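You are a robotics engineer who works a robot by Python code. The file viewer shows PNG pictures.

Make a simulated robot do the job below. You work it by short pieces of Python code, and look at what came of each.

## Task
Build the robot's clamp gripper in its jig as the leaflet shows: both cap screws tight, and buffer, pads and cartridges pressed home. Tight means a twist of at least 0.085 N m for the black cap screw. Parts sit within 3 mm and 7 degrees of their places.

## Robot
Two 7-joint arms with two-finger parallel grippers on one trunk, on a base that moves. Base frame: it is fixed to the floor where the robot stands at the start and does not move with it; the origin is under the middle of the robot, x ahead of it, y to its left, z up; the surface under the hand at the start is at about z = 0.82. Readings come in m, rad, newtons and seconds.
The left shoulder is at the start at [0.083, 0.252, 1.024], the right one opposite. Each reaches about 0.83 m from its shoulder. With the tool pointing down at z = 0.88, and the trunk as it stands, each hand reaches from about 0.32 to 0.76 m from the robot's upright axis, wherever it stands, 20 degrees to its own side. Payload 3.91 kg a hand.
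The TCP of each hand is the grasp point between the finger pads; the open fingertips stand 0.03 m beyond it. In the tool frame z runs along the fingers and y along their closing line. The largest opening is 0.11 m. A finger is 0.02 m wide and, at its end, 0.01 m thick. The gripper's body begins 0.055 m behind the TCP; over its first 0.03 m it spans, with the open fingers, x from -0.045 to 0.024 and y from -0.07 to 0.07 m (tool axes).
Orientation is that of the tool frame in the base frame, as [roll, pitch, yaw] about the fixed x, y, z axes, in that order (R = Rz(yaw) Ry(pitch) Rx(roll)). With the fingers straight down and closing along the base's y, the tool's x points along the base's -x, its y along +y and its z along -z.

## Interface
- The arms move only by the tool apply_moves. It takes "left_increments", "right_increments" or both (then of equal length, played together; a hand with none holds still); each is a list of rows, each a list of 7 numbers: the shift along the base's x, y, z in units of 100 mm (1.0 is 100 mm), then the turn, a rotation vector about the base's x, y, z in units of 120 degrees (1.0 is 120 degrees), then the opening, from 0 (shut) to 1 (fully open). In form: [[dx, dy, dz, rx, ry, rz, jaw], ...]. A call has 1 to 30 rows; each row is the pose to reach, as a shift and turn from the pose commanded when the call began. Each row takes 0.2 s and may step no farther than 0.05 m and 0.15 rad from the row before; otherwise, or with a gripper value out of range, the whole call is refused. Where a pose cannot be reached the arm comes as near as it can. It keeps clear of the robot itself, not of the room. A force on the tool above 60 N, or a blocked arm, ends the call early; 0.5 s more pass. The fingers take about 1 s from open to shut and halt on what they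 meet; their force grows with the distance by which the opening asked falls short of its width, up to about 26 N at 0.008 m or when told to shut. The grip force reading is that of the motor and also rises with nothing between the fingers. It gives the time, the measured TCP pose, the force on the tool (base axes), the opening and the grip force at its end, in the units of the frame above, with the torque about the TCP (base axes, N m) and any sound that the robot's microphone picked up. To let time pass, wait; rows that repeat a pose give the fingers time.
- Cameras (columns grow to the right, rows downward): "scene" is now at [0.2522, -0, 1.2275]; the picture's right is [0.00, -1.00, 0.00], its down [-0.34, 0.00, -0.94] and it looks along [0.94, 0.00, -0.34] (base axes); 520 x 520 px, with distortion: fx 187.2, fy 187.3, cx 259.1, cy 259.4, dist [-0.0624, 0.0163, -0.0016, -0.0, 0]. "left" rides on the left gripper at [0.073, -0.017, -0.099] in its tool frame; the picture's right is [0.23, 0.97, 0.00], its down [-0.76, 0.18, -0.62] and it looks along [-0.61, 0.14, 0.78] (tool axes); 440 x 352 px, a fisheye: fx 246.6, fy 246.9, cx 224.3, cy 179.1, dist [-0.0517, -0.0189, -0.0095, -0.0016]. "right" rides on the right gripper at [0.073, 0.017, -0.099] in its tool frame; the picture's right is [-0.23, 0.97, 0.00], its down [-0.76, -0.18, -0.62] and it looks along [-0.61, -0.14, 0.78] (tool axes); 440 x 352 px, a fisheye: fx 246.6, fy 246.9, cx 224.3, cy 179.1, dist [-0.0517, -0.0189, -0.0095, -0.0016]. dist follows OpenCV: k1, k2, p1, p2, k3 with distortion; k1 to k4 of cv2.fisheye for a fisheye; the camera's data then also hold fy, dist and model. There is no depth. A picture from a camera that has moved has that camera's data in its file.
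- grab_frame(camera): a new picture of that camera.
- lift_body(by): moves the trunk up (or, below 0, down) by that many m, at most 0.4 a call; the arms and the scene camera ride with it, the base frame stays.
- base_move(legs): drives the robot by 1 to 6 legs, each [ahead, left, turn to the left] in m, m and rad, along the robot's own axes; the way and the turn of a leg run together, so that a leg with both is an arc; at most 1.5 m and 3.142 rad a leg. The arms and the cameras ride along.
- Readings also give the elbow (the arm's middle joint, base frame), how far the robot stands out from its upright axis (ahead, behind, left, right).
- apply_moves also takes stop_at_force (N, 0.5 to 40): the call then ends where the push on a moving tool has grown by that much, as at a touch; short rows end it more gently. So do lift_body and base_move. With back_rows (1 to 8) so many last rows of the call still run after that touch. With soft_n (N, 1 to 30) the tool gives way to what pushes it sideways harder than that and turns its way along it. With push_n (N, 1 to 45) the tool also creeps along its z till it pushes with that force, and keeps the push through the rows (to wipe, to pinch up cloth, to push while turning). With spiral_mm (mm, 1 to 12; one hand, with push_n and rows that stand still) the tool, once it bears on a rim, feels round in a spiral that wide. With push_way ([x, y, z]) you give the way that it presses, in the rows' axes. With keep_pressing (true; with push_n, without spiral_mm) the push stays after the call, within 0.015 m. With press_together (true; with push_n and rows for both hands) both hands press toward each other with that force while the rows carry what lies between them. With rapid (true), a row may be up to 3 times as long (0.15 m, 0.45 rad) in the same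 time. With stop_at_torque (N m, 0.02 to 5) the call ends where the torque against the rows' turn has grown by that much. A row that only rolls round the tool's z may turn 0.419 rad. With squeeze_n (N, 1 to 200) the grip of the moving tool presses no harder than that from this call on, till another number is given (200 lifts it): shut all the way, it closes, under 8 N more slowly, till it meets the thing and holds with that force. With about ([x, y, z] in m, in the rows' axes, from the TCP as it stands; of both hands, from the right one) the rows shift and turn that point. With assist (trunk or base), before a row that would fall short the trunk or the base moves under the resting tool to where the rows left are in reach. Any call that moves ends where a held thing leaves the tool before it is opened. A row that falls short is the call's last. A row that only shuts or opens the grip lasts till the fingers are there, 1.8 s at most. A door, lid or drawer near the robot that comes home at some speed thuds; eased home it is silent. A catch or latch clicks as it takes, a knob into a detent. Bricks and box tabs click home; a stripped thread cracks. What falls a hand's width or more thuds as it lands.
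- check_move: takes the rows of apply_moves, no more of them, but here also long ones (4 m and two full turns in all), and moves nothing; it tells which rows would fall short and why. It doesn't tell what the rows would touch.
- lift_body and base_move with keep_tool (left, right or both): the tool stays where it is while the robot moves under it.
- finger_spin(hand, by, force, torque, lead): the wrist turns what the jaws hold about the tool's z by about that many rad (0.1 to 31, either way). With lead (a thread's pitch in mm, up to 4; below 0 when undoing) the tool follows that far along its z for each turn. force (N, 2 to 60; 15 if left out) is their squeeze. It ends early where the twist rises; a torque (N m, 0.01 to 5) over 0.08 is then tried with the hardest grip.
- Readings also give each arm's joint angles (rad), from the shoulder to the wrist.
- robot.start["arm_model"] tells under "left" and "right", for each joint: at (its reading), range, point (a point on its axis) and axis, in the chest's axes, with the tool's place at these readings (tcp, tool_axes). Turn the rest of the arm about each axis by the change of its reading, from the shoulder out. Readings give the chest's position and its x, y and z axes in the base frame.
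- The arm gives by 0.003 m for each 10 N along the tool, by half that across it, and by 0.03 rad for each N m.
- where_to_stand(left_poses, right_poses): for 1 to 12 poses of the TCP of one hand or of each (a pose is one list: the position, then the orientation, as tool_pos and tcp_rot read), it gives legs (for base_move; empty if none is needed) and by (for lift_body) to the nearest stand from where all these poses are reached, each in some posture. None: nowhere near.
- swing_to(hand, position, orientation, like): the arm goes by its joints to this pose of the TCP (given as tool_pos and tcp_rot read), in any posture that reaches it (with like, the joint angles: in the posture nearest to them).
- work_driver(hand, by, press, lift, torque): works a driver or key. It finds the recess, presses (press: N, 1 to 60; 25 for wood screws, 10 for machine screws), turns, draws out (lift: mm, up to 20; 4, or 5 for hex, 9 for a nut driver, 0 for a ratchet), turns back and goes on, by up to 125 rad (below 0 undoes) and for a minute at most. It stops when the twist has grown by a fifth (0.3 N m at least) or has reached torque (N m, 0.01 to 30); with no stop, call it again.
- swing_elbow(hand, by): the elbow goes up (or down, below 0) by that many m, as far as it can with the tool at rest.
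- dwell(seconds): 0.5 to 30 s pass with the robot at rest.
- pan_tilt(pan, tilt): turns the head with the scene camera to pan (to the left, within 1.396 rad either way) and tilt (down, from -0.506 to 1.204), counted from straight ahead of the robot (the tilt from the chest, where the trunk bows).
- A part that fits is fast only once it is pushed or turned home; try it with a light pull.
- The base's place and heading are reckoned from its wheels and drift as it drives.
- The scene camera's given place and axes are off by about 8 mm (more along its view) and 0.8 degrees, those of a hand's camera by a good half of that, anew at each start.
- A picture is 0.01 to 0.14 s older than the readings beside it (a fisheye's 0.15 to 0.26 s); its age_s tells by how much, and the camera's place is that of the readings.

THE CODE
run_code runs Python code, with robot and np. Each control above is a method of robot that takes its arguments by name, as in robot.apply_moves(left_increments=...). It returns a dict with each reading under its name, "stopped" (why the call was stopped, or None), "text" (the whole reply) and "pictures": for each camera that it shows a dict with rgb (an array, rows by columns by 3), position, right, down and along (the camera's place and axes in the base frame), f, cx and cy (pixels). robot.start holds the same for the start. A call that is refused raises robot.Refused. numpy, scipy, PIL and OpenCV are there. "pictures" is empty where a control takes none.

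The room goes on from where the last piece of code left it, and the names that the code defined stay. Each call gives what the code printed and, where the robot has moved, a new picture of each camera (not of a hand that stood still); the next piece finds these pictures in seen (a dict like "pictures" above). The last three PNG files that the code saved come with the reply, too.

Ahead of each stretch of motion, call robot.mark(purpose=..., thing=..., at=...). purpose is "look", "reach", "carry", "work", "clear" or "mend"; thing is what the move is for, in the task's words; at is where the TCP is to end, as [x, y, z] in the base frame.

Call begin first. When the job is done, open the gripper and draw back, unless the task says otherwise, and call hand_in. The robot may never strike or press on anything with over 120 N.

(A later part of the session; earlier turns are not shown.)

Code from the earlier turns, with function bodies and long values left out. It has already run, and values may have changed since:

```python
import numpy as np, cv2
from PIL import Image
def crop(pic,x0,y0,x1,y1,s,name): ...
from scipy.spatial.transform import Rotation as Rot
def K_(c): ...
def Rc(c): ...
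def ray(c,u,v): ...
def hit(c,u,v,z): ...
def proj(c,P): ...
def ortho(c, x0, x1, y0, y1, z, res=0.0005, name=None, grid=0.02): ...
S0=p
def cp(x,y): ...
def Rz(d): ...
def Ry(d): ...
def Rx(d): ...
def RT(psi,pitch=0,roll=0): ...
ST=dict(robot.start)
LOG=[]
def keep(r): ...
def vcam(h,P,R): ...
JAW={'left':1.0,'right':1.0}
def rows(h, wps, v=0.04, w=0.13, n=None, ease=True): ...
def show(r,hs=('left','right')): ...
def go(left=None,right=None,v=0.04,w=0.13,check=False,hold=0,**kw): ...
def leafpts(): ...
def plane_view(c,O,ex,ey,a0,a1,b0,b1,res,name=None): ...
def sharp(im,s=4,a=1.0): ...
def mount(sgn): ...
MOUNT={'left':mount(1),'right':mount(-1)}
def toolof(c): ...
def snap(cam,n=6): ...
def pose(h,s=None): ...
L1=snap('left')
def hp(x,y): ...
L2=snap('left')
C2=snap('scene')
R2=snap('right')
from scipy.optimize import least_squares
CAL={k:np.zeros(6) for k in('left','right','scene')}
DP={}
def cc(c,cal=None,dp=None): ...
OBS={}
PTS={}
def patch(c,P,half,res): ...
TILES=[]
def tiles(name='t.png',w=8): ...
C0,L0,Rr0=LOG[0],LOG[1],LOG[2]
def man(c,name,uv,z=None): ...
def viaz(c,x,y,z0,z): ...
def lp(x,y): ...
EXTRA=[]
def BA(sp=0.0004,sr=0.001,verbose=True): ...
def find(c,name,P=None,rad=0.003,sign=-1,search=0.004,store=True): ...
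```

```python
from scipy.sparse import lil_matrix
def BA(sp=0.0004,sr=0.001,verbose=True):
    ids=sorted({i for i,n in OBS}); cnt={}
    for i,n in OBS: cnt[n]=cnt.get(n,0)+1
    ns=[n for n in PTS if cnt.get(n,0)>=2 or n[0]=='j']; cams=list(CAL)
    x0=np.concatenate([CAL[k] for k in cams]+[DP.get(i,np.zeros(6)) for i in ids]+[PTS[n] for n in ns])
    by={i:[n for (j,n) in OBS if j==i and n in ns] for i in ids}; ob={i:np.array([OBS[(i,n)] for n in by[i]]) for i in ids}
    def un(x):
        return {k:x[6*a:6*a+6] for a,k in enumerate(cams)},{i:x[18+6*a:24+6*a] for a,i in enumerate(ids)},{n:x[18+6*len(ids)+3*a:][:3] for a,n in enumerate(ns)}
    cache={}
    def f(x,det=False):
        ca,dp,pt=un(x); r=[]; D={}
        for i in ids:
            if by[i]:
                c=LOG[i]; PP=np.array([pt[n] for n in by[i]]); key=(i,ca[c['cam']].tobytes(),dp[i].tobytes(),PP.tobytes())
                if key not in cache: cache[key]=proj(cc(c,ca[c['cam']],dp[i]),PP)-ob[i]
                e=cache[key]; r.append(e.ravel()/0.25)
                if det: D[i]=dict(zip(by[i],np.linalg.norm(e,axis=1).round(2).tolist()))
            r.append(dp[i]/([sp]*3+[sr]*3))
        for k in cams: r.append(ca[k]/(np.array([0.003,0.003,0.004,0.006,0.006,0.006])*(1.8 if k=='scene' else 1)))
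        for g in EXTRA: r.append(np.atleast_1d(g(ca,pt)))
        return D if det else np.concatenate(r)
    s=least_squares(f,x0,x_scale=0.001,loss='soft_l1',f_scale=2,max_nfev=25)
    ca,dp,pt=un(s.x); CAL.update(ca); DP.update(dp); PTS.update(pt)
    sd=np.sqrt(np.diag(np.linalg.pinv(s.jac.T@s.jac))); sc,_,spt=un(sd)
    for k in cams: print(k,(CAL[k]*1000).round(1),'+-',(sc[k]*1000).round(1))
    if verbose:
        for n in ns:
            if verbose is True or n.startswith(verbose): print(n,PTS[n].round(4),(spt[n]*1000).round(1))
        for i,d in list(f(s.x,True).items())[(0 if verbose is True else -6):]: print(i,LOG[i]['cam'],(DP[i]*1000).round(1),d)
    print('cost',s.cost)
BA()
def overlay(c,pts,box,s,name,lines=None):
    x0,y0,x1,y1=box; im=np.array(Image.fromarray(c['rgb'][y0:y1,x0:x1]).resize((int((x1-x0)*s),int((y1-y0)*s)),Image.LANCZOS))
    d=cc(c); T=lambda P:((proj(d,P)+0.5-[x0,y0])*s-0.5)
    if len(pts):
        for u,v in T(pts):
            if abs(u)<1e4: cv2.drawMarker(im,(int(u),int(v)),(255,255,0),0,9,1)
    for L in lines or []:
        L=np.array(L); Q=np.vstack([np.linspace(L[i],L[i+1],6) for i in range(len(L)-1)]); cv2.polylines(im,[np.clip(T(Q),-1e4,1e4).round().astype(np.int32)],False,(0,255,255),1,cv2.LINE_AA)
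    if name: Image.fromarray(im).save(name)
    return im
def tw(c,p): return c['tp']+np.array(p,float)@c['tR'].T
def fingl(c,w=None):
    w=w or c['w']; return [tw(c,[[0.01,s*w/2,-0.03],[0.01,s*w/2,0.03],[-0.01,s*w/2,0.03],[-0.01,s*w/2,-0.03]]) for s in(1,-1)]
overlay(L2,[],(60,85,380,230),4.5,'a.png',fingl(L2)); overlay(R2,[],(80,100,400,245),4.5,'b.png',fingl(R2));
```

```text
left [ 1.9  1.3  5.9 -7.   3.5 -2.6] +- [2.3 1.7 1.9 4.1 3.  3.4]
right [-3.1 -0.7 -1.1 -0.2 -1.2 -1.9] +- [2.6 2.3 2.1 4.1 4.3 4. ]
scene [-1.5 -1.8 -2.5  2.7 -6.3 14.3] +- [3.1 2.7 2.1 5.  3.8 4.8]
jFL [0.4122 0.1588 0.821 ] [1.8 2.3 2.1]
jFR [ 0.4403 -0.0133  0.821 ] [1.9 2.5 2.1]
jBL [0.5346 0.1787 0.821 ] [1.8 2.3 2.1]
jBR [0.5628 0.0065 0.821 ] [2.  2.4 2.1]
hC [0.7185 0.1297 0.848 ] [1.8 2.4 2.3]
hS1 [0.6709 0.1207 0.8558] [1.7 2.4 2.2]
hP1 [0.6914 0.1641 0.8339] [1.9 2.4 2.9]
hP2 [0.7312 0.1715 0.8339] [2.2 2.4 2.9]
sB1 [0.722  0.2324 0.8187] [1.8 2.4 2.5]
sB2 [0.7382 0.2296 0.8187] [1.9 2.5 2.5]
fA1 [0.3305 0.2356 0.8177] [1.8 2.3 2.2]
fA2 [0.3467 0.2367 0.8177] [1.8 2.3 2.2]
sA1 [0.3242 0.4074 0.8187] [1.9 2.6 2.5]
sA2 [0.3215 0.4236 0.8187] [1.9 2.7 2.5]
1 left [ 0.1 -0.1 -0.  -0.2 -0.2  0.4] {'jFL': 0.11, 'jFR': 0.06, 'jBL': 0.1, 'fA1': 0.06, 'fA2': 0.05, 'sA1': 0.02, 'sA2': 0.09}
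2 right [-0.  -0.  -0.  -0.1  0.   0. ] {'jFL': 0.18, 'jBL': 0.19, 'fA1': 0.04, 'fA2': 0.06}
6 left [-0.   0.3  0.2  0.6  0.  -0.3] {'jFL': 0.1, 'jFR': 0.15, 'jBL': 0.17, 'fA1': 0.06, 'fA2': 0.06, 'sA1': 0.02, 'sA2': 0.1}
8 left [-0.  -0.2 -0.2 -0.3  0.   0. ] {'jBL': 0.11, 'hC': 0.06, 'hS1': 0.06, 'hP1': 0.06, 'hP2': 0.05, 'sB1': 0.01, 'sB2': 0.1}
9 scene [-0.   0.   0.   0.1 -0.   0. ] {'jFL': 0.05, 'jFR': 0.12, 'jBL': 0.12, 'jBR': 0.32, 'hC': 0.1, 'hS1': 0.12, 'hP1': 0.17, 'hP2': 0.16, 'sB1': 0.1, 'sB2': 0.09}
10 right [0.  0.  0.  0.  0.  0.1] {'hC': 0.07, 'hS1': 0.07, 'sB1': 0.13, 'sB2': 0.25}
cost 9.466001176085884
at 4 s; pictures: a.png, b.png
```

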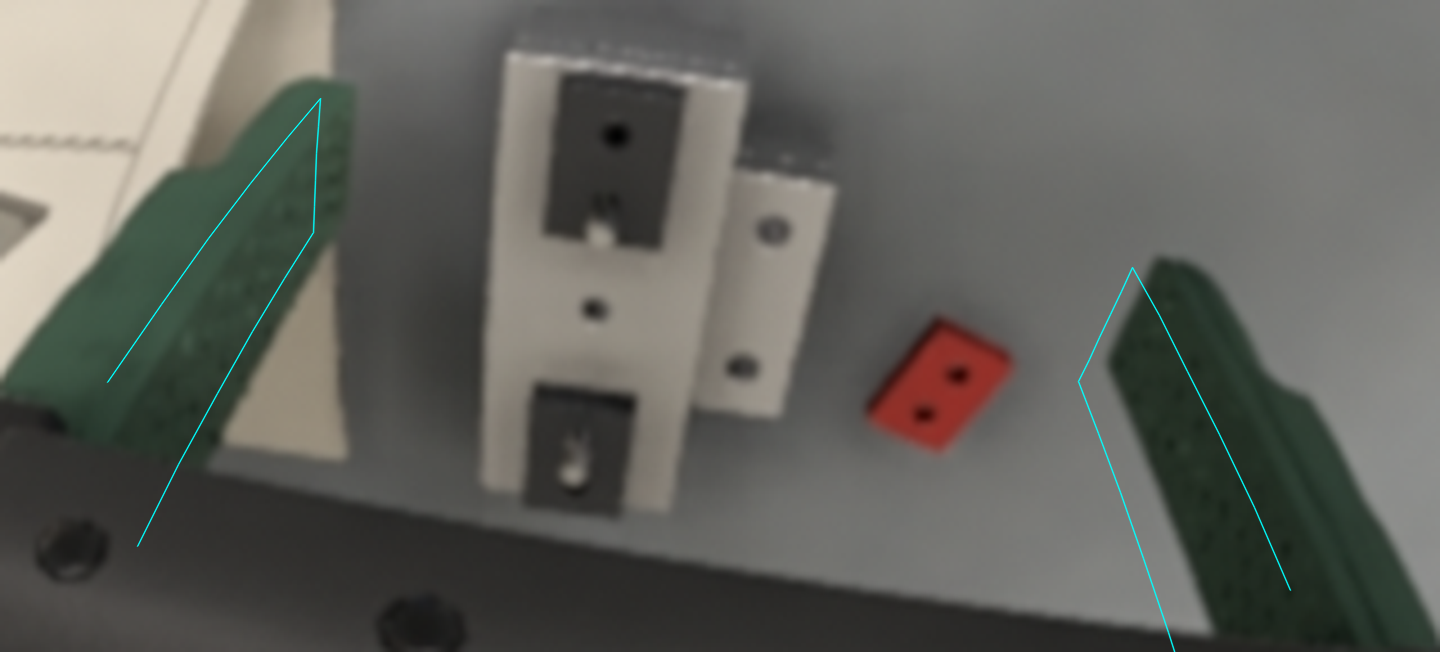

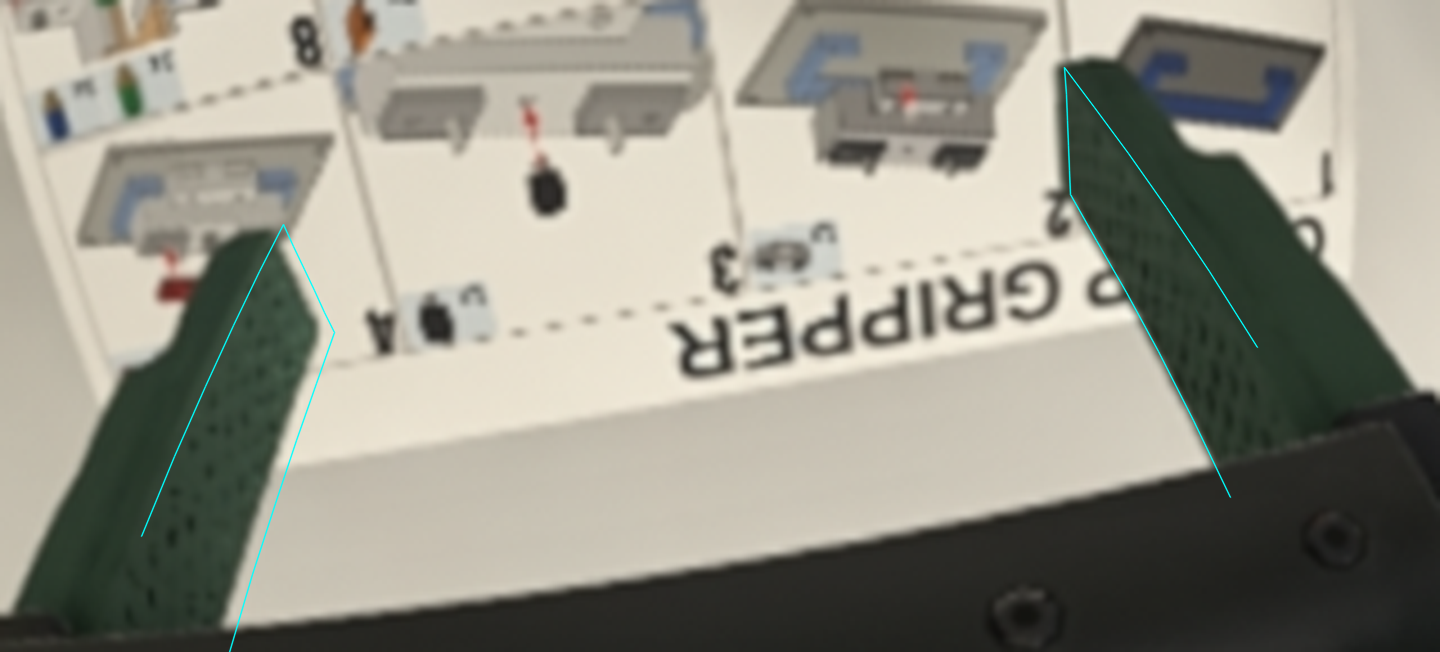

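```python
def zoomtiles(c,uvs,half=10,s=12,gain=True):
    out=[]
    for u,v in uvs:
        o=(np.arange(2*half*s)-half*s)/s; U,V=np.meshgrid(u+o,v+o)
        t=cv2.remap(c['rgb'].astype(np.float32),U.astype(np.float32),V.astype(np.float32),cv2.INTER_LANCZOS4)
        if gain: t=(t-t.min())*255/np.ptp(t)
        t=np.ascontiguousarray(np.clip(t,0,255).astype(np.uint8)); cv2.drawMarker(t,(half*s,half*s),(255,0,0),0,11,1); out.append(t)
    return np.hstack(out)
def q_(o,x,y): return (o[0]+(x+.5)/4.5-.5,o[1]+(y+.5)/4.5-.5)
GL=[q_((60,85),356,86),q_((60,85),347,214),q_((60,85),1159,255),q_((60,85),1107,364),(75.5,207),(153.5,224.5),(339.5,248),(383.5,248.5)]
GR=[q_((80,100),272,228),q_((80,100),319,327),q_((80,100),1057,64),q_((80,100),1065,188),(84.5,260.5),(131.5,260),(307.5,237),(376.5,219.5)]
Image.fromarray(np.vstack([zoomtiles(L2,GL[:4]),zoomtiles(L2,GL[4:],12,10),zoomtiles(R2,GR[:4]),zoomtiles(R2,GR[4:],12,10)])).save('a.png')
```

```text
at 4 s; pictures: a.png
```

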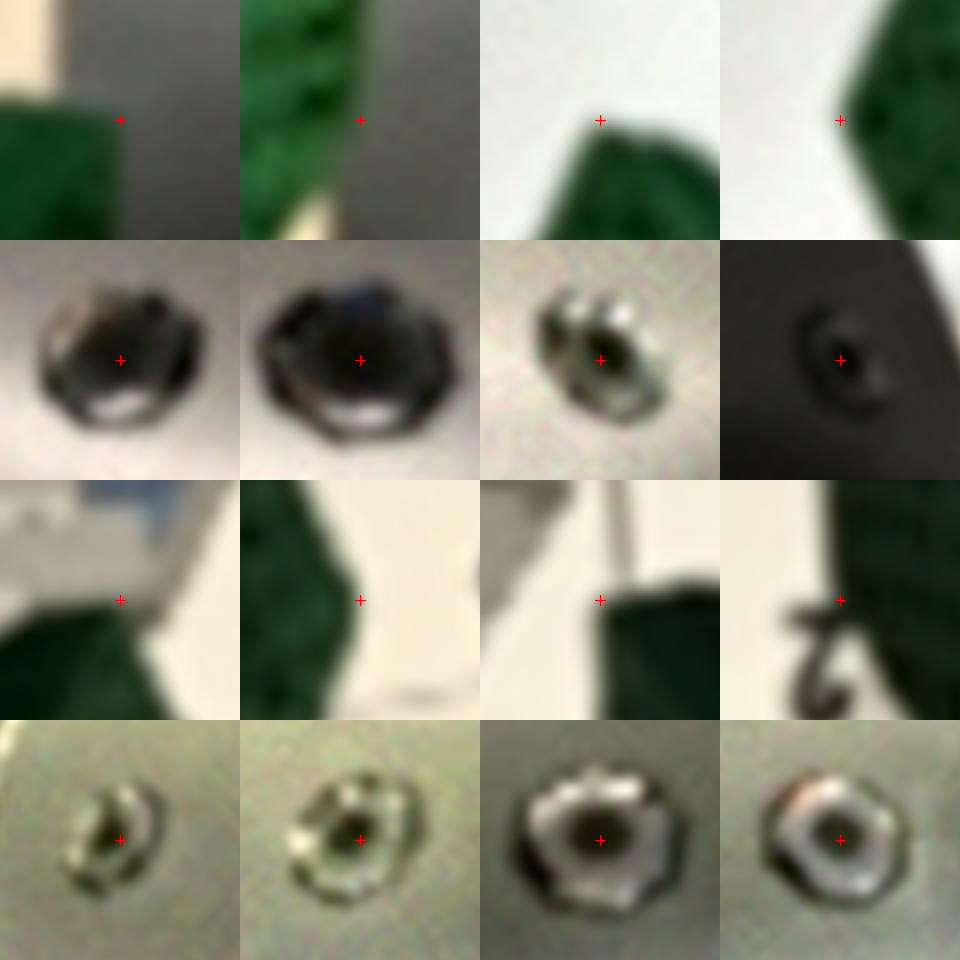

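```python
GL=np.array(GL)+np.array([[-.1,-.2],[-.3,1.0],[-.3,.2],[-.1,-.4],[0,-.2],[-.1,0],[.2,-.2],[.3,.3]])
GR=np.array(GR)+np.array([[-.4,.1],[.1,.2],[-.1,0],[-.4,.3],[-.6,-.2],[-.4,-.1],[0,.3],[-.2,0]])
def toolcam(h,cal):
    c=dict(S0[h]); c['cam']=h; c['id']=-1; c['position']=MOUNT[h][0]; c['right'],c['down'],c['along']=MOUNT[h][1].T; return cc(c,cal,np.zeros(6))
# names that start with j are kept in the fit
PTS.update(jgT=np.array([0.009,0.055,0.03]),jgS1=np.array([0.02,0.055,-0.06]),jgS2=np.array([0.02,0.03,-0.06]))
def gres(ca,p):
    T=p['jgT']; a=p['jgS1']; b=p['jgS2']; m=np.array([1,-1,1])
    P=np.array([T*m,T*[-1,-1,1],T,T*[-1,1,1],a*m,b*m,b,a]); sg=np.array([[.3,.4],[.3,.8],[.3,.4],[.3,.6]]+[[.35,.35]]*4)
    r=[((proj(toolcam(h,ca[h]),P)-G)/sg).ravel() for h,G in(('left',GL),('right',GR))]
    return np.concatenate(r+[(T-[0.01,0.055,0.03])/[0.002,0.0008,0.002]])
EXTRA.append(gres); BA(); print(gres(CAL,PTS).round(1))
```

```text
left [-3.7  3.3  5.6 -7.8  8.7 -0.6] +- [0.3 0.8 1.1 3.2 1.9 1.3]
right [-1.5 -0.8  0.9 -2.3 -2.4  3.7] +- [0.2 0.8 1.2 3.1 1.6 1.3]
scene [-0.5 -1.5 -1.8 10.  -4.6 12.5] +- [2.5 2.4 1.7 4.4 3.4 4.6]
jFL [0.4148 0.1555 0.8241] [0.9 0.5 1.7]
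jFR [ 0.4429 -0.0155  0.8241] [1.  0.6 1.7]
jBL [0.5369 0.1755 0.824 ] [1.  0.5 1.7]
jBR [0.565  0.0044 0.8241] [1.1 0.7 1.7]
hC [0.7179 0.1264 0.8538] [1.1 0.6 1.5]
hS1 [0.6713 0.1175 0.8613] [1.  0.6 1.4]
hP1 [0.6916 0.1603 0.8395] [1.4 0.8 2.2]
hP2 [0.7307 0.1677 0.8395] [1.7 0.9 2.2]
sB1 [0.7214 0.2275 0.8252] [1.3 1.  1.7]
sB2 [0.7373 0.2247 0.8252] [1.3 1.  1.7]
fA1 [0.3336 0.2315 0.8221] [1.  0.7 1.7]
fA2 [0.3496 0.2327 0.8221] [0.9 0.7 1.7]
sA1 [0.327  0.4012 0.8252] [1.1 1.4 1.7]
sA2 [0.3244 0.4172 0.8252] [1.1 1.4 1.7]
jgT [0.0095 0.0547 0.0295] [0.2 0.5 1.4]
jgS1 [ 0.0222  0.0454 -0.0616] [0.6 0.6 1.1]
jgS2 [ 0.0219  0.025  -0.0615] [0.6 0.4 1.1]
1 left [ 0.5 -0.2 -0.1 -0.5 -1.   0.2] {'jFL': 0.02, 'jFR': 0.06, 'jBL': 0.12, 'fA1': 0.14, 'fA2': 0.12, 'sA1': 0.06, 'sA2': 0.06}
2 right [ 0.  -0.3 -0.1 -0.9 -0.1 -0.4] {'jFL': 0.14, 'jBL': 0.51, 'fA1': 0.16, 'fA2': 0.15}
6 left [-0.1  0.5  0.5  1.3  0.1 -0.3] {'jFL': 0.08, 'jFR': 0.2, 'jBL': 0.12, 'fA1': 0.06, 'fA2': 0.08, 'sA1': 0.09, 'sA2': 0.06}
8 left [-0.6  0.2 -0.1  0.4  0.7  0.2] {'jBL': 0.07, 'hC': 0.06, 'hS1': 0.14, 'hP1': 0.04, 'hP2': 0.04, 'sB1': 0.06, 'sB2': 0.11}
9 scene [-0.   0.   0.   0.1 -0.1  0. ] {'jFL': 0.06, 'jFR': 0.16, 'jBL': 0.06, 'jBR': 0.48, 'hC': 0.03, 'hS1': 0.26, 'hP1': 0.12, 'hP2': 0.1, 'sB1': 0.15, 'sB2': 0.05}
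10 right [ 0.1 -0.2 -0.2 -0.7  0.1 -0.3] {'hC': 0.12, 'hS1': 0.21, 'sB1': 0.02, 'sB2': 0.34}
cost 26.38315144847956
[-0.4 -0.2  0.2 -1.5  0.6  0.4 -0.2  0.5 -0.3  0.2 -0.   1.1 -0.2 -0.8
 -0.5 -1.3  0.4 -0.4  1.3  1.   0.5  0.4  0.1 -0.9 -0.5 -0.3 -0.4 -0.6
  0.1  0.1 -0.   0.9 -0.3 -0.4 -0.2]
at 4 s; pictures: none, as the robot has not moved
```

```python
d=cc(L2); a=hit(d,135.5,43.5,0.818); b=hit(d,137,186.5,0.818); n=np.array([-0.187,0.982,0]); print(a,b,(a-PTS['hC'])@n,(b-PTS['hC'])@n)
robot.mark(purpose='reach',thing='housing',at=[0.718,0.1264,0.872])
r=go(left=[([0.70,0.13,0.94],RT(10.8),0.66),([0.716,0.1264,0.905],RT(10.8),0.62)],v=0.03)
L3=snap('left'); C3=snap('scene')
for n in 'hC hS1 hP1 sB1 sB2'.split(): find(L3,n,rad=0.004 if 'P' in n else 0.003)
tiles(); 
ortho(cc(L3),0.62,0.8,0.02,0.26,0.853,0.0002,'a.png',0.02)
```

```text
[0.63180858 0.0322602  0.818     ] [0.82030751 0.07268788 0.818     ] -0.0763913382965034 -0.07194065675282442
t 5.1 stopped: None
left [0.7075 0.1305 0.9242] psi,pitch,roll [10.93  0.06  0.15] F [0.4, -0.6, -0.4] T [-0.02, -0.03, -0.03] w 0.0689 grip 0.1 q [2.314, -0.082, -1.573, 0.227, -1.527, 1.707, -2.641]
  > left hand out of reach, approached as far as the arm can: row 4 (row 4: the arm is stretched; short by 0.008 m and 0.0 rad)
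  > left joints allow a turn about the tool's z of: [0.349, -5.585]
at 5 s; pictures: scene, left, t.png, a.png
```

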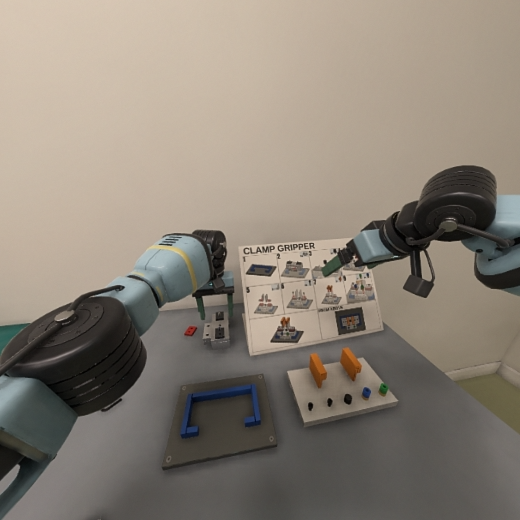

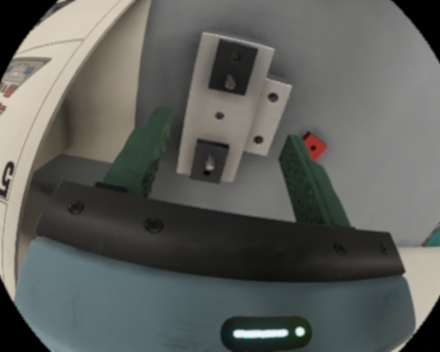

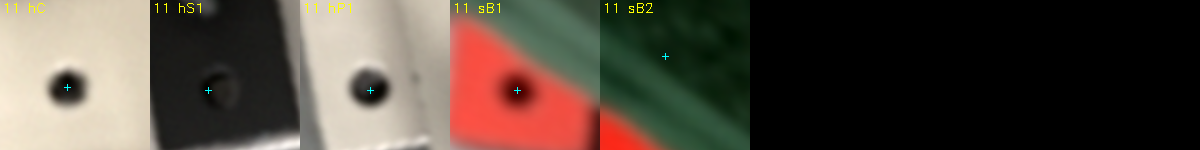

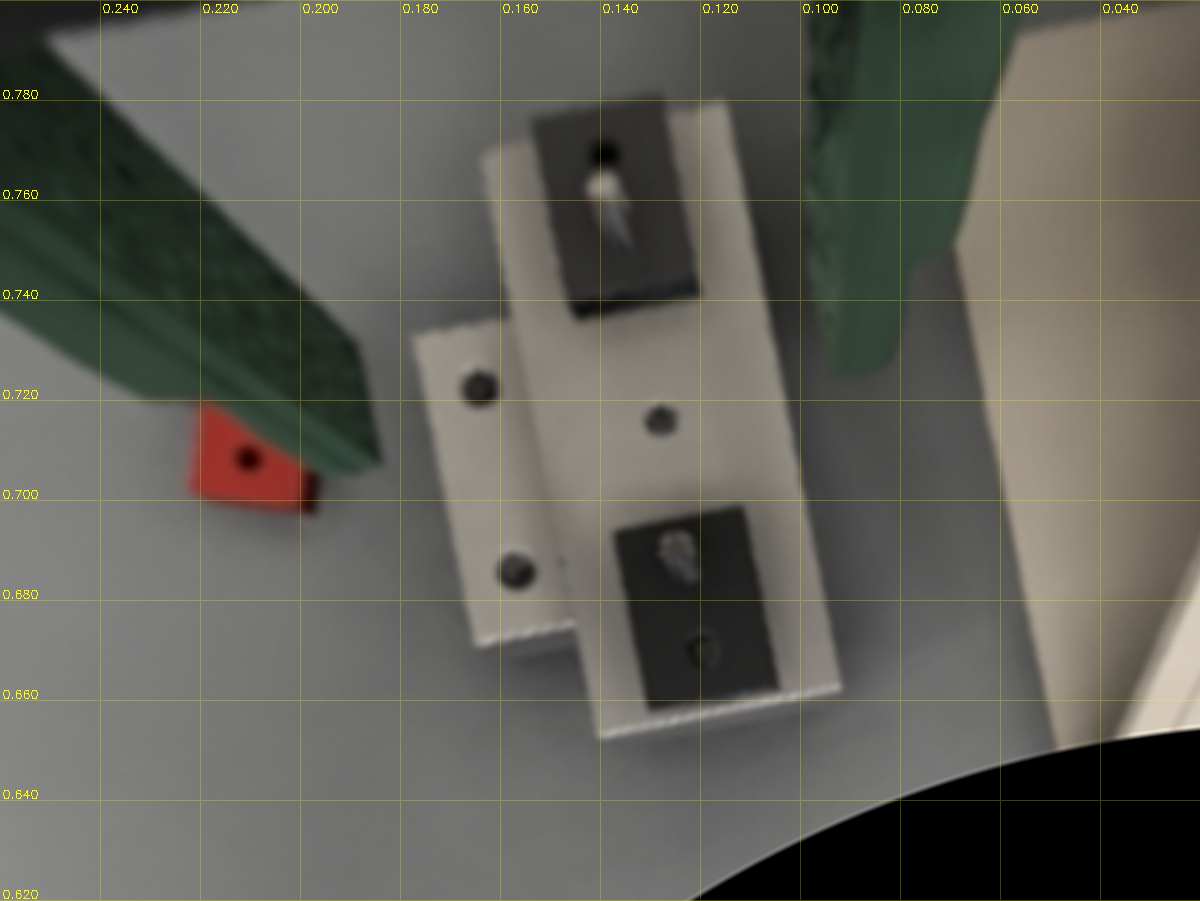

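```python
del OBS[(11,'sB2')]; del OBS[(11,'hS1')]
def P6(P,R): return list(map(float,P))+Rot.from_matrix(R).as_euler('xyz').tolist()
print(ST['chest position'],ST['trunk travel left (down, up)'],ST['left_elbow'])
go(left=[([0.717,0.1275,0.872],RT(10.8),None)],check=True)
lp_=[P6([0.717,0.1275,0.872],RT(10.8)),P6([0.73,0.226,0.848],RT(-10)),P6([0.49,0.09,0.88],RT(99)),P6([0.326,0.41,0.848],RT(99)),P6([0.32,0.23,0.89],RT(94))]
for L in (lp_[:1],lp_[:2],lp_):
    r=robot.where_to_stand(left_poses=L); print(r['text'])
```

```text
[0.0662, 0.0006, 1.0353] [-0.285, 0.23] [0.4089, 0.1934, 1.0682]
3 rows; left hand would fall short: row 3 (row 3: the arm is stretched; short by 0.019 m and 0.0 rad; the last pose is in reach with the trunk moved by -0.05 m; with assist the robot looks for a place from which the rows are in reach)
legs: [[0.15, 0.0, 0.0]]
by: 0.0
legs: [[0.15, 0.0, 0.0]]
by: 0.0
legs: [[0.075, -0.15, 0.0], [0.0, 0.0, -0.524]]
by: -0.1
at 5 s; pictures: scene
```

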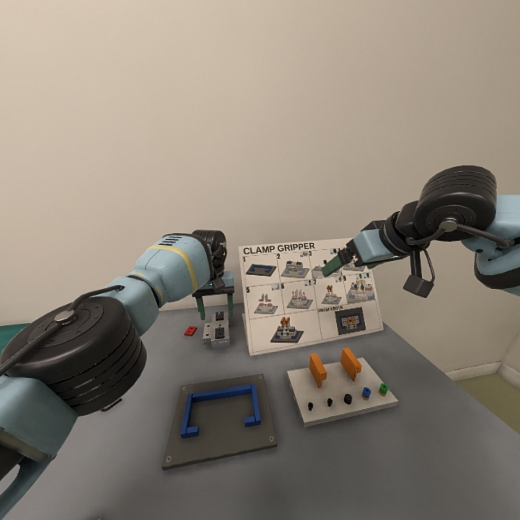

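```python
for x in (0.73,0.745,0.76,0.78,0.80):
    print(x,end=' '); go(left=[([x,0.1275,0.872],RT(10.8),None)],check=True)
for ps in (-10,170):
    go(left=[([0.73,0.226,0.848],RT(ps),None)],check=True)
AM=robot.start['arm_model']
def fk(h,q,ch=None):
    m=AM[h]; T=np.eye(4); pts=[]
    for i in range(7):
        p=np.array(m['point'][i]); pts.append(T[:3,:3]@p+T[:3,3]); ax=np.array(m['axis'][i]); R=Rot.from_rotvec(ax/np.linalg.norm(ax)*(q[i]-m['at'][i])).as_matrix(); A=np.eye(4); A[:3,:3]=R; A[:3,3]=p-R@p; T=T@A
    cp_,cR=ch or (np.array(ST['chest position']),np.array(ST['chest axes']).T)
    return cp_+cR@(T[:3,:3]@m['tcp']+T[:3,3]),cR@T[:3,:3]@np.array(m['tool_axes']).T,cp_+np.array(pts)@cR.T
print(fk('left',ST['left_joint angles']),ST['chest axes'],ST['robot x, y, heading'])
print([(c['id'],c['position']) for c in LOG if c['cam']=='scene'])
```

```text
0.73 3 rows; left hand would fall short: row 1, 2, 3 (row 1: the arm is stretched; short by 0.011 m and 0.0 rad; no clear posture reaches the last pose from here; it does with the base 0.1 m ahead and 0.0 to the left; it does with the tool turned by [0.105, -0.506, 0.0] rad about the base axes; with assist the robot looks for a place from which the rows are in reach)
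0.745 4 rows; left hand would fall short: row 1, 2, 3, 4 (row 1: the arm is stretched; short by 0.01 m and 0.0 rad; no clear posture reaches the last pose from here; it does with the base 0.1 m ahead and 0.0 to the left; it does with the tool turned by [0.105, -0.506, 0.0] rad about the base axes; with assist the robot looks for a place from which the rows are in reach)
0.76 4 rows; left hand would fall short: row 1, 2, 3, 4 (row 1: the arm is stretched; short by 0.013 m and 0.0 rad; no clear posture reaches the last pose from here; it does with the base 0.1 m ahead and 0.0 to the left; with assist the robot looks for a place from which the rows are in reach)
0.78 4 rows; left hand would fall short: row 1, 2, 3, 4 (row 1: the arm is stretched; short by 0.017 m and 0.0 rad; no clear posture reaches the last pose from here; it does with the base 0.2 m ahead and 0.0 to the left; with assist the robot looks for a place from which the rows are in reach)
0.8 5 rows; left hand would fall short: row 1, 2, 3, 4, 5 (row 1: the arm is stretched; short by 0.015 m and 0.0 rad; no clear posture reaches the last pose from here; it does with the base 0.2 m ahead and 0.0 to the left; with assist the robot looks for a place from which the rows are in reach)
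5 rows; left hand would fall short: row 3, 4, 5 (row 3: joint 7 at its end (1 is at the shoulder); short by 0.003 m and 0.017 rad; the last pose is in reach with the trunk moved by -0.05 m; with assist the robot looks for a place from which the rows are in reach)
23 rows; left hand would fall short: row 17, 18, 19, 20, 21, 22, 23 (row 17: the arm is stretched; short by 0.004 m and 0.07 rad; the last pose is in reach with the trunk moved by -0.05 m; with assist the robot looks for a place from which the rows are in reach)
(array([0.70727569, 0.13105808, 0.92316558]), array([[-9.82187456e-01, -1.88060881e-01, -9.63357415e-04],
       [-1.88011866e-01,  9.82162962e-01,  2.43168319e-03],
       [ 5.03481379e-04,  2.50621823e-03, -1.00002565e+00]]), array([[0.0826738 , 0.182604  , 1.0240224 ],
       [0.0826668 , 0.252604  , 1.0240364 ],
       [0.18116066, 0.24441754, 1.03807512],
       [0.40863549, 0.19548417, 1.07050997],
       [0.51042985, 0.19415955, 1.08506695],
       [0.70746899, 0.13063498, 1.11307955],
       [0.70737072, 0.13069581, 1.05810599]])) [[0.8246, 0.0002, -0.5657], [-0.0001, 1.0, 0.0002], [0.5657, -0.0002, 0.8246]] [-0.0022, 0.001, 0.001]
[(0, array([ 0.2522, -0.    ,  1.2275])), (5, array([ 0.2523, -0.    ,  1.2278])), (7, array([ 0.2523, -0.    ,  1.2278])), (9, array([ 2.5240e-01, -1.0000e-04,  1.2272e+00])), (12, array([ 2.5230e-01, -2.0000e-04,  1.2267e+00]))]
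at 5 s; pictures: scene
```

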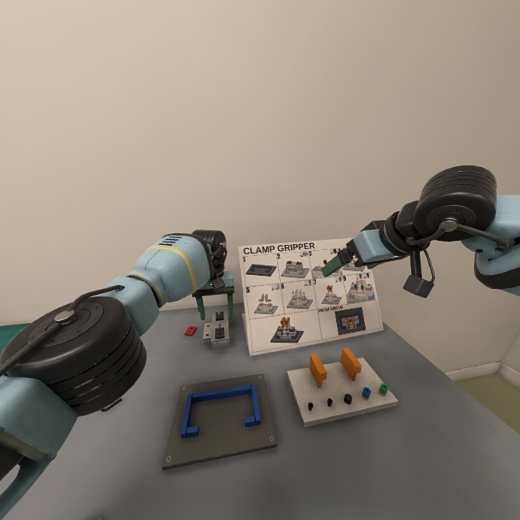

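```python
robot.mark(purpose='reach',thing='housing',at=[0.717,0.1275,0.872])
r=keep(robot.base_move(legs=[[0.05,0,0]],keep_tool='both')); show(r); print(ST['robot x, y, heading'],ST['chest position'])
L4=snap('left'); C4=snap('scene')
for n in 'hC hP1 hP2 sB1'.split(): print(n,find(L4,n,rad=0.004 if 'P' in n else 0.003,search=0.006,store=False)-PTS[n])
for n in 'jFL jFR jBL jBR'.split(): print(n,find(C4,n,search=0.006,store=False)-PTS[n])
tiles()
```

```text
t 7.3 stopped: None
left [0.7085 0.131  0.9237] psi,pitch,roll [1.095e+01 0.000e+00 1.000e-02] F [0.3, -0.5, -0.7] T [0.01, -0.01, -0.03] w 0.0689 grip 0.1 q [2.314, 0.258, -1.55, 0.969, -1.491, 1.696, -2.234]
right [ 0.619  -0.2011  1.086 ] psi,pitch,roll [16.91 46.91 -0.26] F [-0.2, -0.8, -0.3] T [-0.01, 0.01, -0.01] w 0.1101 grip 0.0 q [2.381, 0.873, -1.215, 1.976, -1.841, 1.435, -2.325]
[0.0497, 0.0015, -0.0] [0.1164, -0.0001, 1.0359]
hC [-0.0028  0.0014  0.    ]
hP1 [-0.0036  0.0009  0.    ]
hP2 [-0.0029  0.0025  0.    ]
sB1 [-0.0027  0.0018  0.    ]
jFL [-0.0008  0.      0.    ]
jFR [-0.0012  0.0005  0.    ]
jBL [-0.001  0.     0.   ]
jBR [-0.0011  0.      0.    ]
at 7 s; pictures: scene, t.png
```

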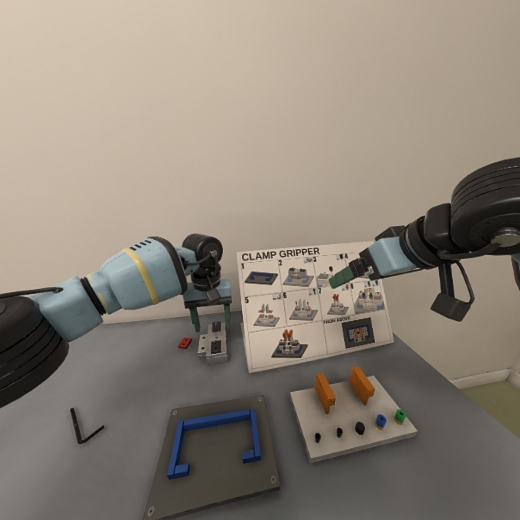

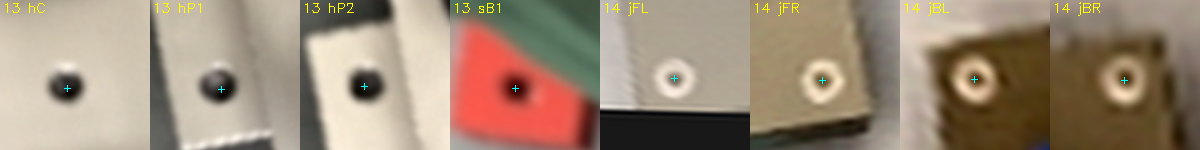

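```python
EP={0:np.zeros(3),1:np.zeros(3)}; EPN=1
for c in LOG: c['ep']=0 if c['id']<13 else 1
for k in CAL: CAL[k]=np.concatenate([CAL[k][:6],np.zeros(3)])
def cc(c,cal=None,dp=None,ep=None):
    cal=CAL[c['cam']] if cal is None else cal
    d=dict(c); R=Rot.from_matrix(Rc(c)).as_matrix()
    if dp is None: dp=DP.get(c['id'],np.zeros(6))
    R=Rot.from_rotvec(dp[3:]).as_matrix()@R
    P=c['position']+R@cal[:3]+dp[:3]; R=R@Rot.from_rotvec(cal[3:6]).as_matrix()
    if ep is None: ep=EP[c.get('ep',EPN)]
    if np.any(ep):
        Q=Rz(np.degrees(ep[2])); o=np.array([0.5,0.1,0]); P=Q@(P-o)+o+[ep[0],ep[1],0]; R=Q@R
    d['position']=P; d['right'],d['down'],d['along']=R.T
    d['f']=c['f']*(1+cal[6]); d['fy']=c['fy']*(1+cal[6]); d['cx']=c['cx']+cal[7]*250; d['cy']=c['cy']+cal[8]*250
    return d
def BA(sp=0.0004,sr=0.001,verbose=True,last=6):
    ids=sorted({i for i,n in OBS}); cnt={}
    for i,n in OBS: cnt[n]=cnt.get(n,0)+1
    ns=[n for n in PTS if cnt.get(n,0)>=2 or n[0]=='j']; cams=list(CAL); eps=[e for e in EP if e!=EPN]
    x0=np.concatenate([CAL[k] for k in cams]+[DP.get(i,np.zeros(6)) for i in ids]+[PTS[n] for n in ns]+[EP[e] for e in eps])
    by={i:[n for (j,n) in OBS if j==i and n in ns] for i in ids}; ob={i:np.array([OBS[(i,n)] for n in by[i]]) for i in ids}
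    o1=27+6*len(ids); o2=o1+3*len(ns)
    def un(x):
        ep={e:x[o2+3*a:o2+3*a+3] for a,e in enumerate(eps)}; ep[EPN]=np.zeros(3)
        return {k:x[9*a:9*a+9] for a,k in enumerate(cams)},{i:x[27+6*a:33+6*a] for a,i in enumerate(ids)},{n:x[o1+3*a:o1+3*a+3] for a,n in enumerate(ns)},ep
    cache={}
    def f(x,det=False):
        ca,dp,pt,ep=un(x); r=[]; D={}
        for i in ids:
            if by[i]:
                c=LOG[i]; PP=np.array([pt[n] for n in by[i]]); E=ep[c.get('ep',EPN)]; key=(i,ca[c['cam']].tobytes(),dp[i].tobytes(),PP.tobytes(),E.tobytes())
                if key not in cache: cache[key]=proj(cc(c,ca[c['cam']],dp[i],E),PP)-ob[i]
                e=cache[key]; r.append(e.ravel()/0.25)
                if det: D[i]=dict(zip(by[i],np.linalg.norm(e,axis=1).round(2).tolist()))
            r.append(dp[i]/([sp]*3+[sr]*3))
        for k in cams: r.append(ca[k]/np.concatenate([np.array([0.003,0.003,0.004,0.006,0.006,0.006])*(1.8 if k=='scene' else 1),[0.003]*3]))
        for e in eps: r.append(ep[e]/0.005)
        for g in EXTRA: r.append(np.atleast_1d(g(ca,pt)))
        return D if det else np.concatenate(r)
    s=least_squares(f,x0,x_scale=0.001,loss='soft_l1',f_scale=2,max_nfev=15)
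    ca,dp,pt,ep=un(s.x); CAL.update(ca); DP.update(dp); PTS.update(pt); EP.update(ep)
    sd=np.sqrt(np.diag(np.linalg.pinv(s.jac.T@s.jac))); sc,_,spt,_=un(sd)
    for k in cams: print(k,(CAL[k]*1000).round(1),'+-',(sc[k]*1000).round(1))
    print({e:(v*1000).round(1) for e,v in EP.items()})
    if verbose:
        for n in ns:
            if verbose is True or n.startswith(verbose): print(n,PTS[n].round(4),(spt[n]*1000).round(1))
        for i,d in list(f(s.x,True).items())[(0 if verbose is True else -last):]: print(i,LOG[i]['cam'],(DP[i]*1000).round(1),d)
    print('cost',s.cost)
np.set_printoptions(suppress=True,linewidth=160)
for n in 'hC hP1 hP2 sB1'.split():
    for c in (L3,L4): find(c,n,rad=0.0045 if 'P' in n else 0.0038,search=0.006)
for n in 'jFL jFR jBL jBR'.split(): find(C4,n)
for n in 'hC hS1 hP1 hP2 sB1 sB2'.split(): find(C4,n,rad=0.004)
tiles(); BA(sp=0.0006,sr=0.0015)
for c in LOG:
    if 'q' in c and c['cam']=='left': print(c['id'],c['tp'].round(4),c['rp'],c['age_s'])
```

```text
left [-3.5  3.4  5.1 -6.5  6.  -0.9  0.2 -1.1 -0.3] +- [0.3 0.9 1.4 3.7 3.2 1.3 2.2 2.5 2.6]
right [-1.8 -0.7  0.4 -2.2  0.3  4.3 -0.1  0.6  0.5] +- [0.3 0.9 1.4 3.7 3.  1.3 1.9 2.4 2.4]
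scene [-0.4 -2.7 -0.4  5.  -6.  13.3  0.6  0.4  1. ] +- [2.3 2.2 2.2 5.1 4.3 4.3 2.6 2.2 2.7]
{0: array([-1. ,  0.8, -0.1]), 1: array([0., 0., 0.])}
jFL [0.4132 0.1561 0.8262] [1.1 1.  1.8]
jFR [ 0.441  -0.0139  0.8262] [1.2 1.  1.8]
jBL [0.5345 0.1759 0.8262] [1.1 0.8 1.8]
jBR [0.5624 0.0058 0.8263] [1.2 0.9 1.8]
hC [0.7148 0.1274 0.8546] [1.  0.7 1.6]
hS1 [0.6684 0.1185 0.8621] [1.  0.8 1.6]
hP1 [0.6874 0.1603 0.8422] [1.  0.8 1.8]
hP2 [0.7265 0.1682 0.8422] [1.1 0.8 1.8]
sB1 [0.7178 0.2278 0.8266] [1.1 1.1 1.8]
sB2 [0.7336 0.2251 0.8266] [1.2 1.1 1.9]
fA1 [0.3324 0.232  0.8238] [1.2 1.2 1.8]
fA2 [0.3483 0.2331 0.8238] [1.2 1.2 1.8]
sA1 [0.326  0.4011 0.8266] [1.5 1.7 1.9]
sA2 [0.3233 0.4171 0.8266] [1.6 1.7 1.9]
jgT [0.0095 0.0549 0.0297] [0.2 0.6 1.5]
jgS1 [ 0.0226  0.0452 -0.0622] [0.6 0.7 1.3]
jgS2 [ 0.0224  0.0249 -0.0621] [0.6 0.4 1.3]
1 left [ 0.6 -0.  -0.2 -0.1 -1.2  0.4] {'jFL': 0.06, 'jFR': 0.08, 'jBL': 0.11, 'fA1': 0.1, 'fA2': 0.08, 'sA1': 0.03, 'sA2': 0.05}
2 right [ 0.1 -0.5  0.  -1.1 -0.6 -0.8] {'jFL': 0.04, 'jBL': 0.34, 'fA1': 0.09, 'fA2': 0.09}
6 left [-0.2  0.8  0.7  1.7  0.3 -0.3] {'jFL': 0.07, 'jFR': 0.19, 'jBL': 0.18, 'fA1': 0.05, 'fA2': 0.06, 'sA1': 0.04, 'sA2': 0.05}
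8 left [-1.8  0.5 -0.2  0.8  1.2  1.2] {'jBL': 0.05, 'hC': 0.1, 'hS1': 0.12, 'hP1': 0.43, 'hP2': 0.28, 'sB1': 0.09, 'sB2': 0.12}
9 scene [ 0.1 -0.1 -0.1 -0.1 -0.1 -0.4] {'jFL': 0.07, 'jFR': 0.1, 'jBL': 0.05, 'jBR': 0.41, 'hC': 0.07, 'hS1': 0.1, 'hP1': 0.05, 'hP2': 0.22, 'sB1': 0.16, 'sB2': 0.08}
10 right [-0.   0.  -0.  -0.1  0.2  0.4] {'hC': 0.06, 'hS1': 0.16, 'sB1': 0.08, 'sB2': 0.33}
11 left [ 0.5 -0.6 -0.  -0.4 -0.7 -0.8] {'hC': 0.12, 'hP1': 0.11, 'sB1': 0.19, 'hP2': 0.19}
13 left [ 0.1 -0.1 -0.2 -0.5  0.3 -0.1] {'hC': 0.08, 'hP1': 0.33, 'hP2': 0.36, 'sB1': 0.18}
14 scene [-0.1  0.1  0.1  0.4  0.   0.5] {'jFL': 0.07, 'jFR': 0.08, 'jBL': 0.04, 'jBR': 0.04, 'hC': 0.14, 'hS1': 0.1, 'hP1': 0.14, 'hP2': 0.11, 'sB1': 0.15, 'sB2': 0.21}
cost 31.04547969559083
6 [0.4692 0.1286 0.993 ] [0.4697 0.1293 0.9928] 0.213
8 [0.6423 0.1349 0.9678] [0.6404 0.1363 0.9676] 0.216
11 [0.7075 0.1305 0.9242] [0.7084 0.13   0.9233] 0.213
13 [0.7085 0.131  0.9237] [0.7088 0.13   0.9227] 0.22
at 7 s; pictures: t.png
```

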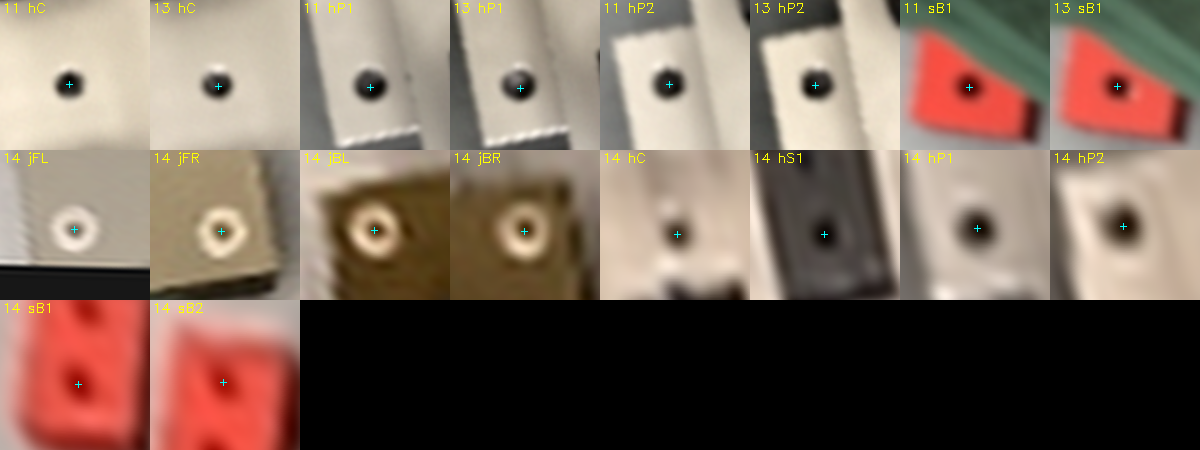

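```python
def meas(h):
    c=dict(robot.grab_frame(camera=h)['pictures'][h]); c['cam']=h; P,R=toolof(c)
    P2=np.array(ST[h+'_tool_pos']); R2=Rot.from_euler('xyz',ST[h+'_tcp_rot'])
    return (P+P2)/2,Rot.concatenate([Rot.from_matrix(R),R2]).mean().as_matrix(),P,P2
EST={}
def reset(h):
    P,R,_,_=meas(h); EST[h]=[P,R,0.36]
for h in('left','right'): reset(h)
def pose(h,s=None): return EST[h][0].copy(),EST[h][1].copy()
HIST=[]
def update(h,row):
    P,R,v=EST[h]; P=P+np.array(row[:3])/10; R=Rot.from_rotvec(np.array(row[3:6])*np.radians(120)).as_matrix()@R
    v+=0.01+0.2*min(np.linalg.norm(row[:3]),1)**2; Pm,Rm,Pa,Pb=meas(h); k=v/(v+0.45)
    dr=Rot.from_matrix(Rm@R.T).as_rotvec(); HIST.append((h,ST['time'],P,Pa,Pb,ST[h+'_joint angles']))
    print('  ',h,'read-aim mm',((Pa-P)*1000).round(1),((Pb-P)*1000).round(1),'deg',np.degrees(dr).round(2))
    if np.linalg.norm(ST[h+'_contact_force'])>3: k=0
    EST[h]=[P+k*(Pm-P),Rot.from_rotvec(k*dr).as_matrix()@R,v*(1-k)]
def snap(cam,n=6):
    fr=[robot.grab_frame(camera=cam)['pictures'][cam] for i in range(n)]
    c=dict(fr[-1]); c['cam']=cam; c['rgb']=np.mean([f['rgb'] for f in fr],0).round().astype(np.uint8); c['ep']=EPN
    if cam!='scene':
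        P,R=pose(cam); Pm,Rm,_,_=meas(cam)
        if np.linalg.norm(ST[cam+'_contact_force'])>3: P,R=Pm,Rm
        c['tp'],c['tR']=P,R; c['position']=P+R@MOUNT[cam][0]; c['right'],c['down'],c['along']=(R@MOUNT[cam][1]).T
        c['w']=ST[cam+'_gripper_width']; c['rp']=np.array(ST[cam+'_tool_pos']); c['q']=ST[cam+'_joint angles']
    c['id']=len(LOG); LOG.append(c); return c
def run(d,**kw):
    r=keep(robot.apply_moves(**{h+'_increments':x for h,x in d.items()},**kw))
    for h,x in d.items():
        JAW[h]=x[-1][6]
        if r['stopped'] or 'out of reach' in r['text'] or any(k in kw for k in('push_n','soft_n','about')): reset(h)
        else: update(h,x[-1])
    show(r,list(d)); return r
def go(left=None,right=None,v=0.04,w=0.13,check=False,hold=0,then=None,**kw):
    W={'left':left,'right':right}; W={h:x for h,x in W.items() if x}; d={}
    N=max(len(rows(h,x,v,w)) for h,x in W.items())
    for h,x in W.items():
        rr=rows(h,x,v,w,n=N); d[h]=rr+[rr[-1]]*hold
        if then is not None: d[h].append(rr[-1][:6]+[then])
    r=robot.check_move(**{h+'_increments':x for h,x in d.items()})
    if check or 'short' in r['text']: print('NOT MOVED',N,'rows;',r['text']); 
    if check: return r
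    if 'short' in r['text']: raise RuntimeError('would fall short')
    return run(d,**kw)
def jaw(h,j,**kw): return run({h:[[0]*6+[j]]},**kw)
robot.mark(purpose='reach',thing='housing',at=[0.7148,0.1274,0.8738])
r=go(left=[([0.714,0.128,0.90],RT(11),None),([0.7148,0.1274,0.8738],RT(11),None)],v=0.015,stop_at_force=8)
L5=snap('left')
crop(L5,100,0,360,230,4.5,'a.png')
```

```text
left read-aim mm [ 0.7 -0.3 -0.2] [ 0.3  0.6 -0.4] deg [ 0.06  0.01 -0.11]
t 9.9 stopped: None
left [0.715  0.1275 0.8737] psi,pitch,roll [10.95  0.    0.03] F [0.2, -0.4, 0.8] T [0.03, 0.0, 0.0] w 0.0689 grip 0.0 q [2.239, 0.246, -1.571, 0.949, -1.527, 1.623, -2.246]
  > left joints allow a turn about the tool's z of: [0.698, -5.236]
at 10 s; pictures: scene, left, a.png
```

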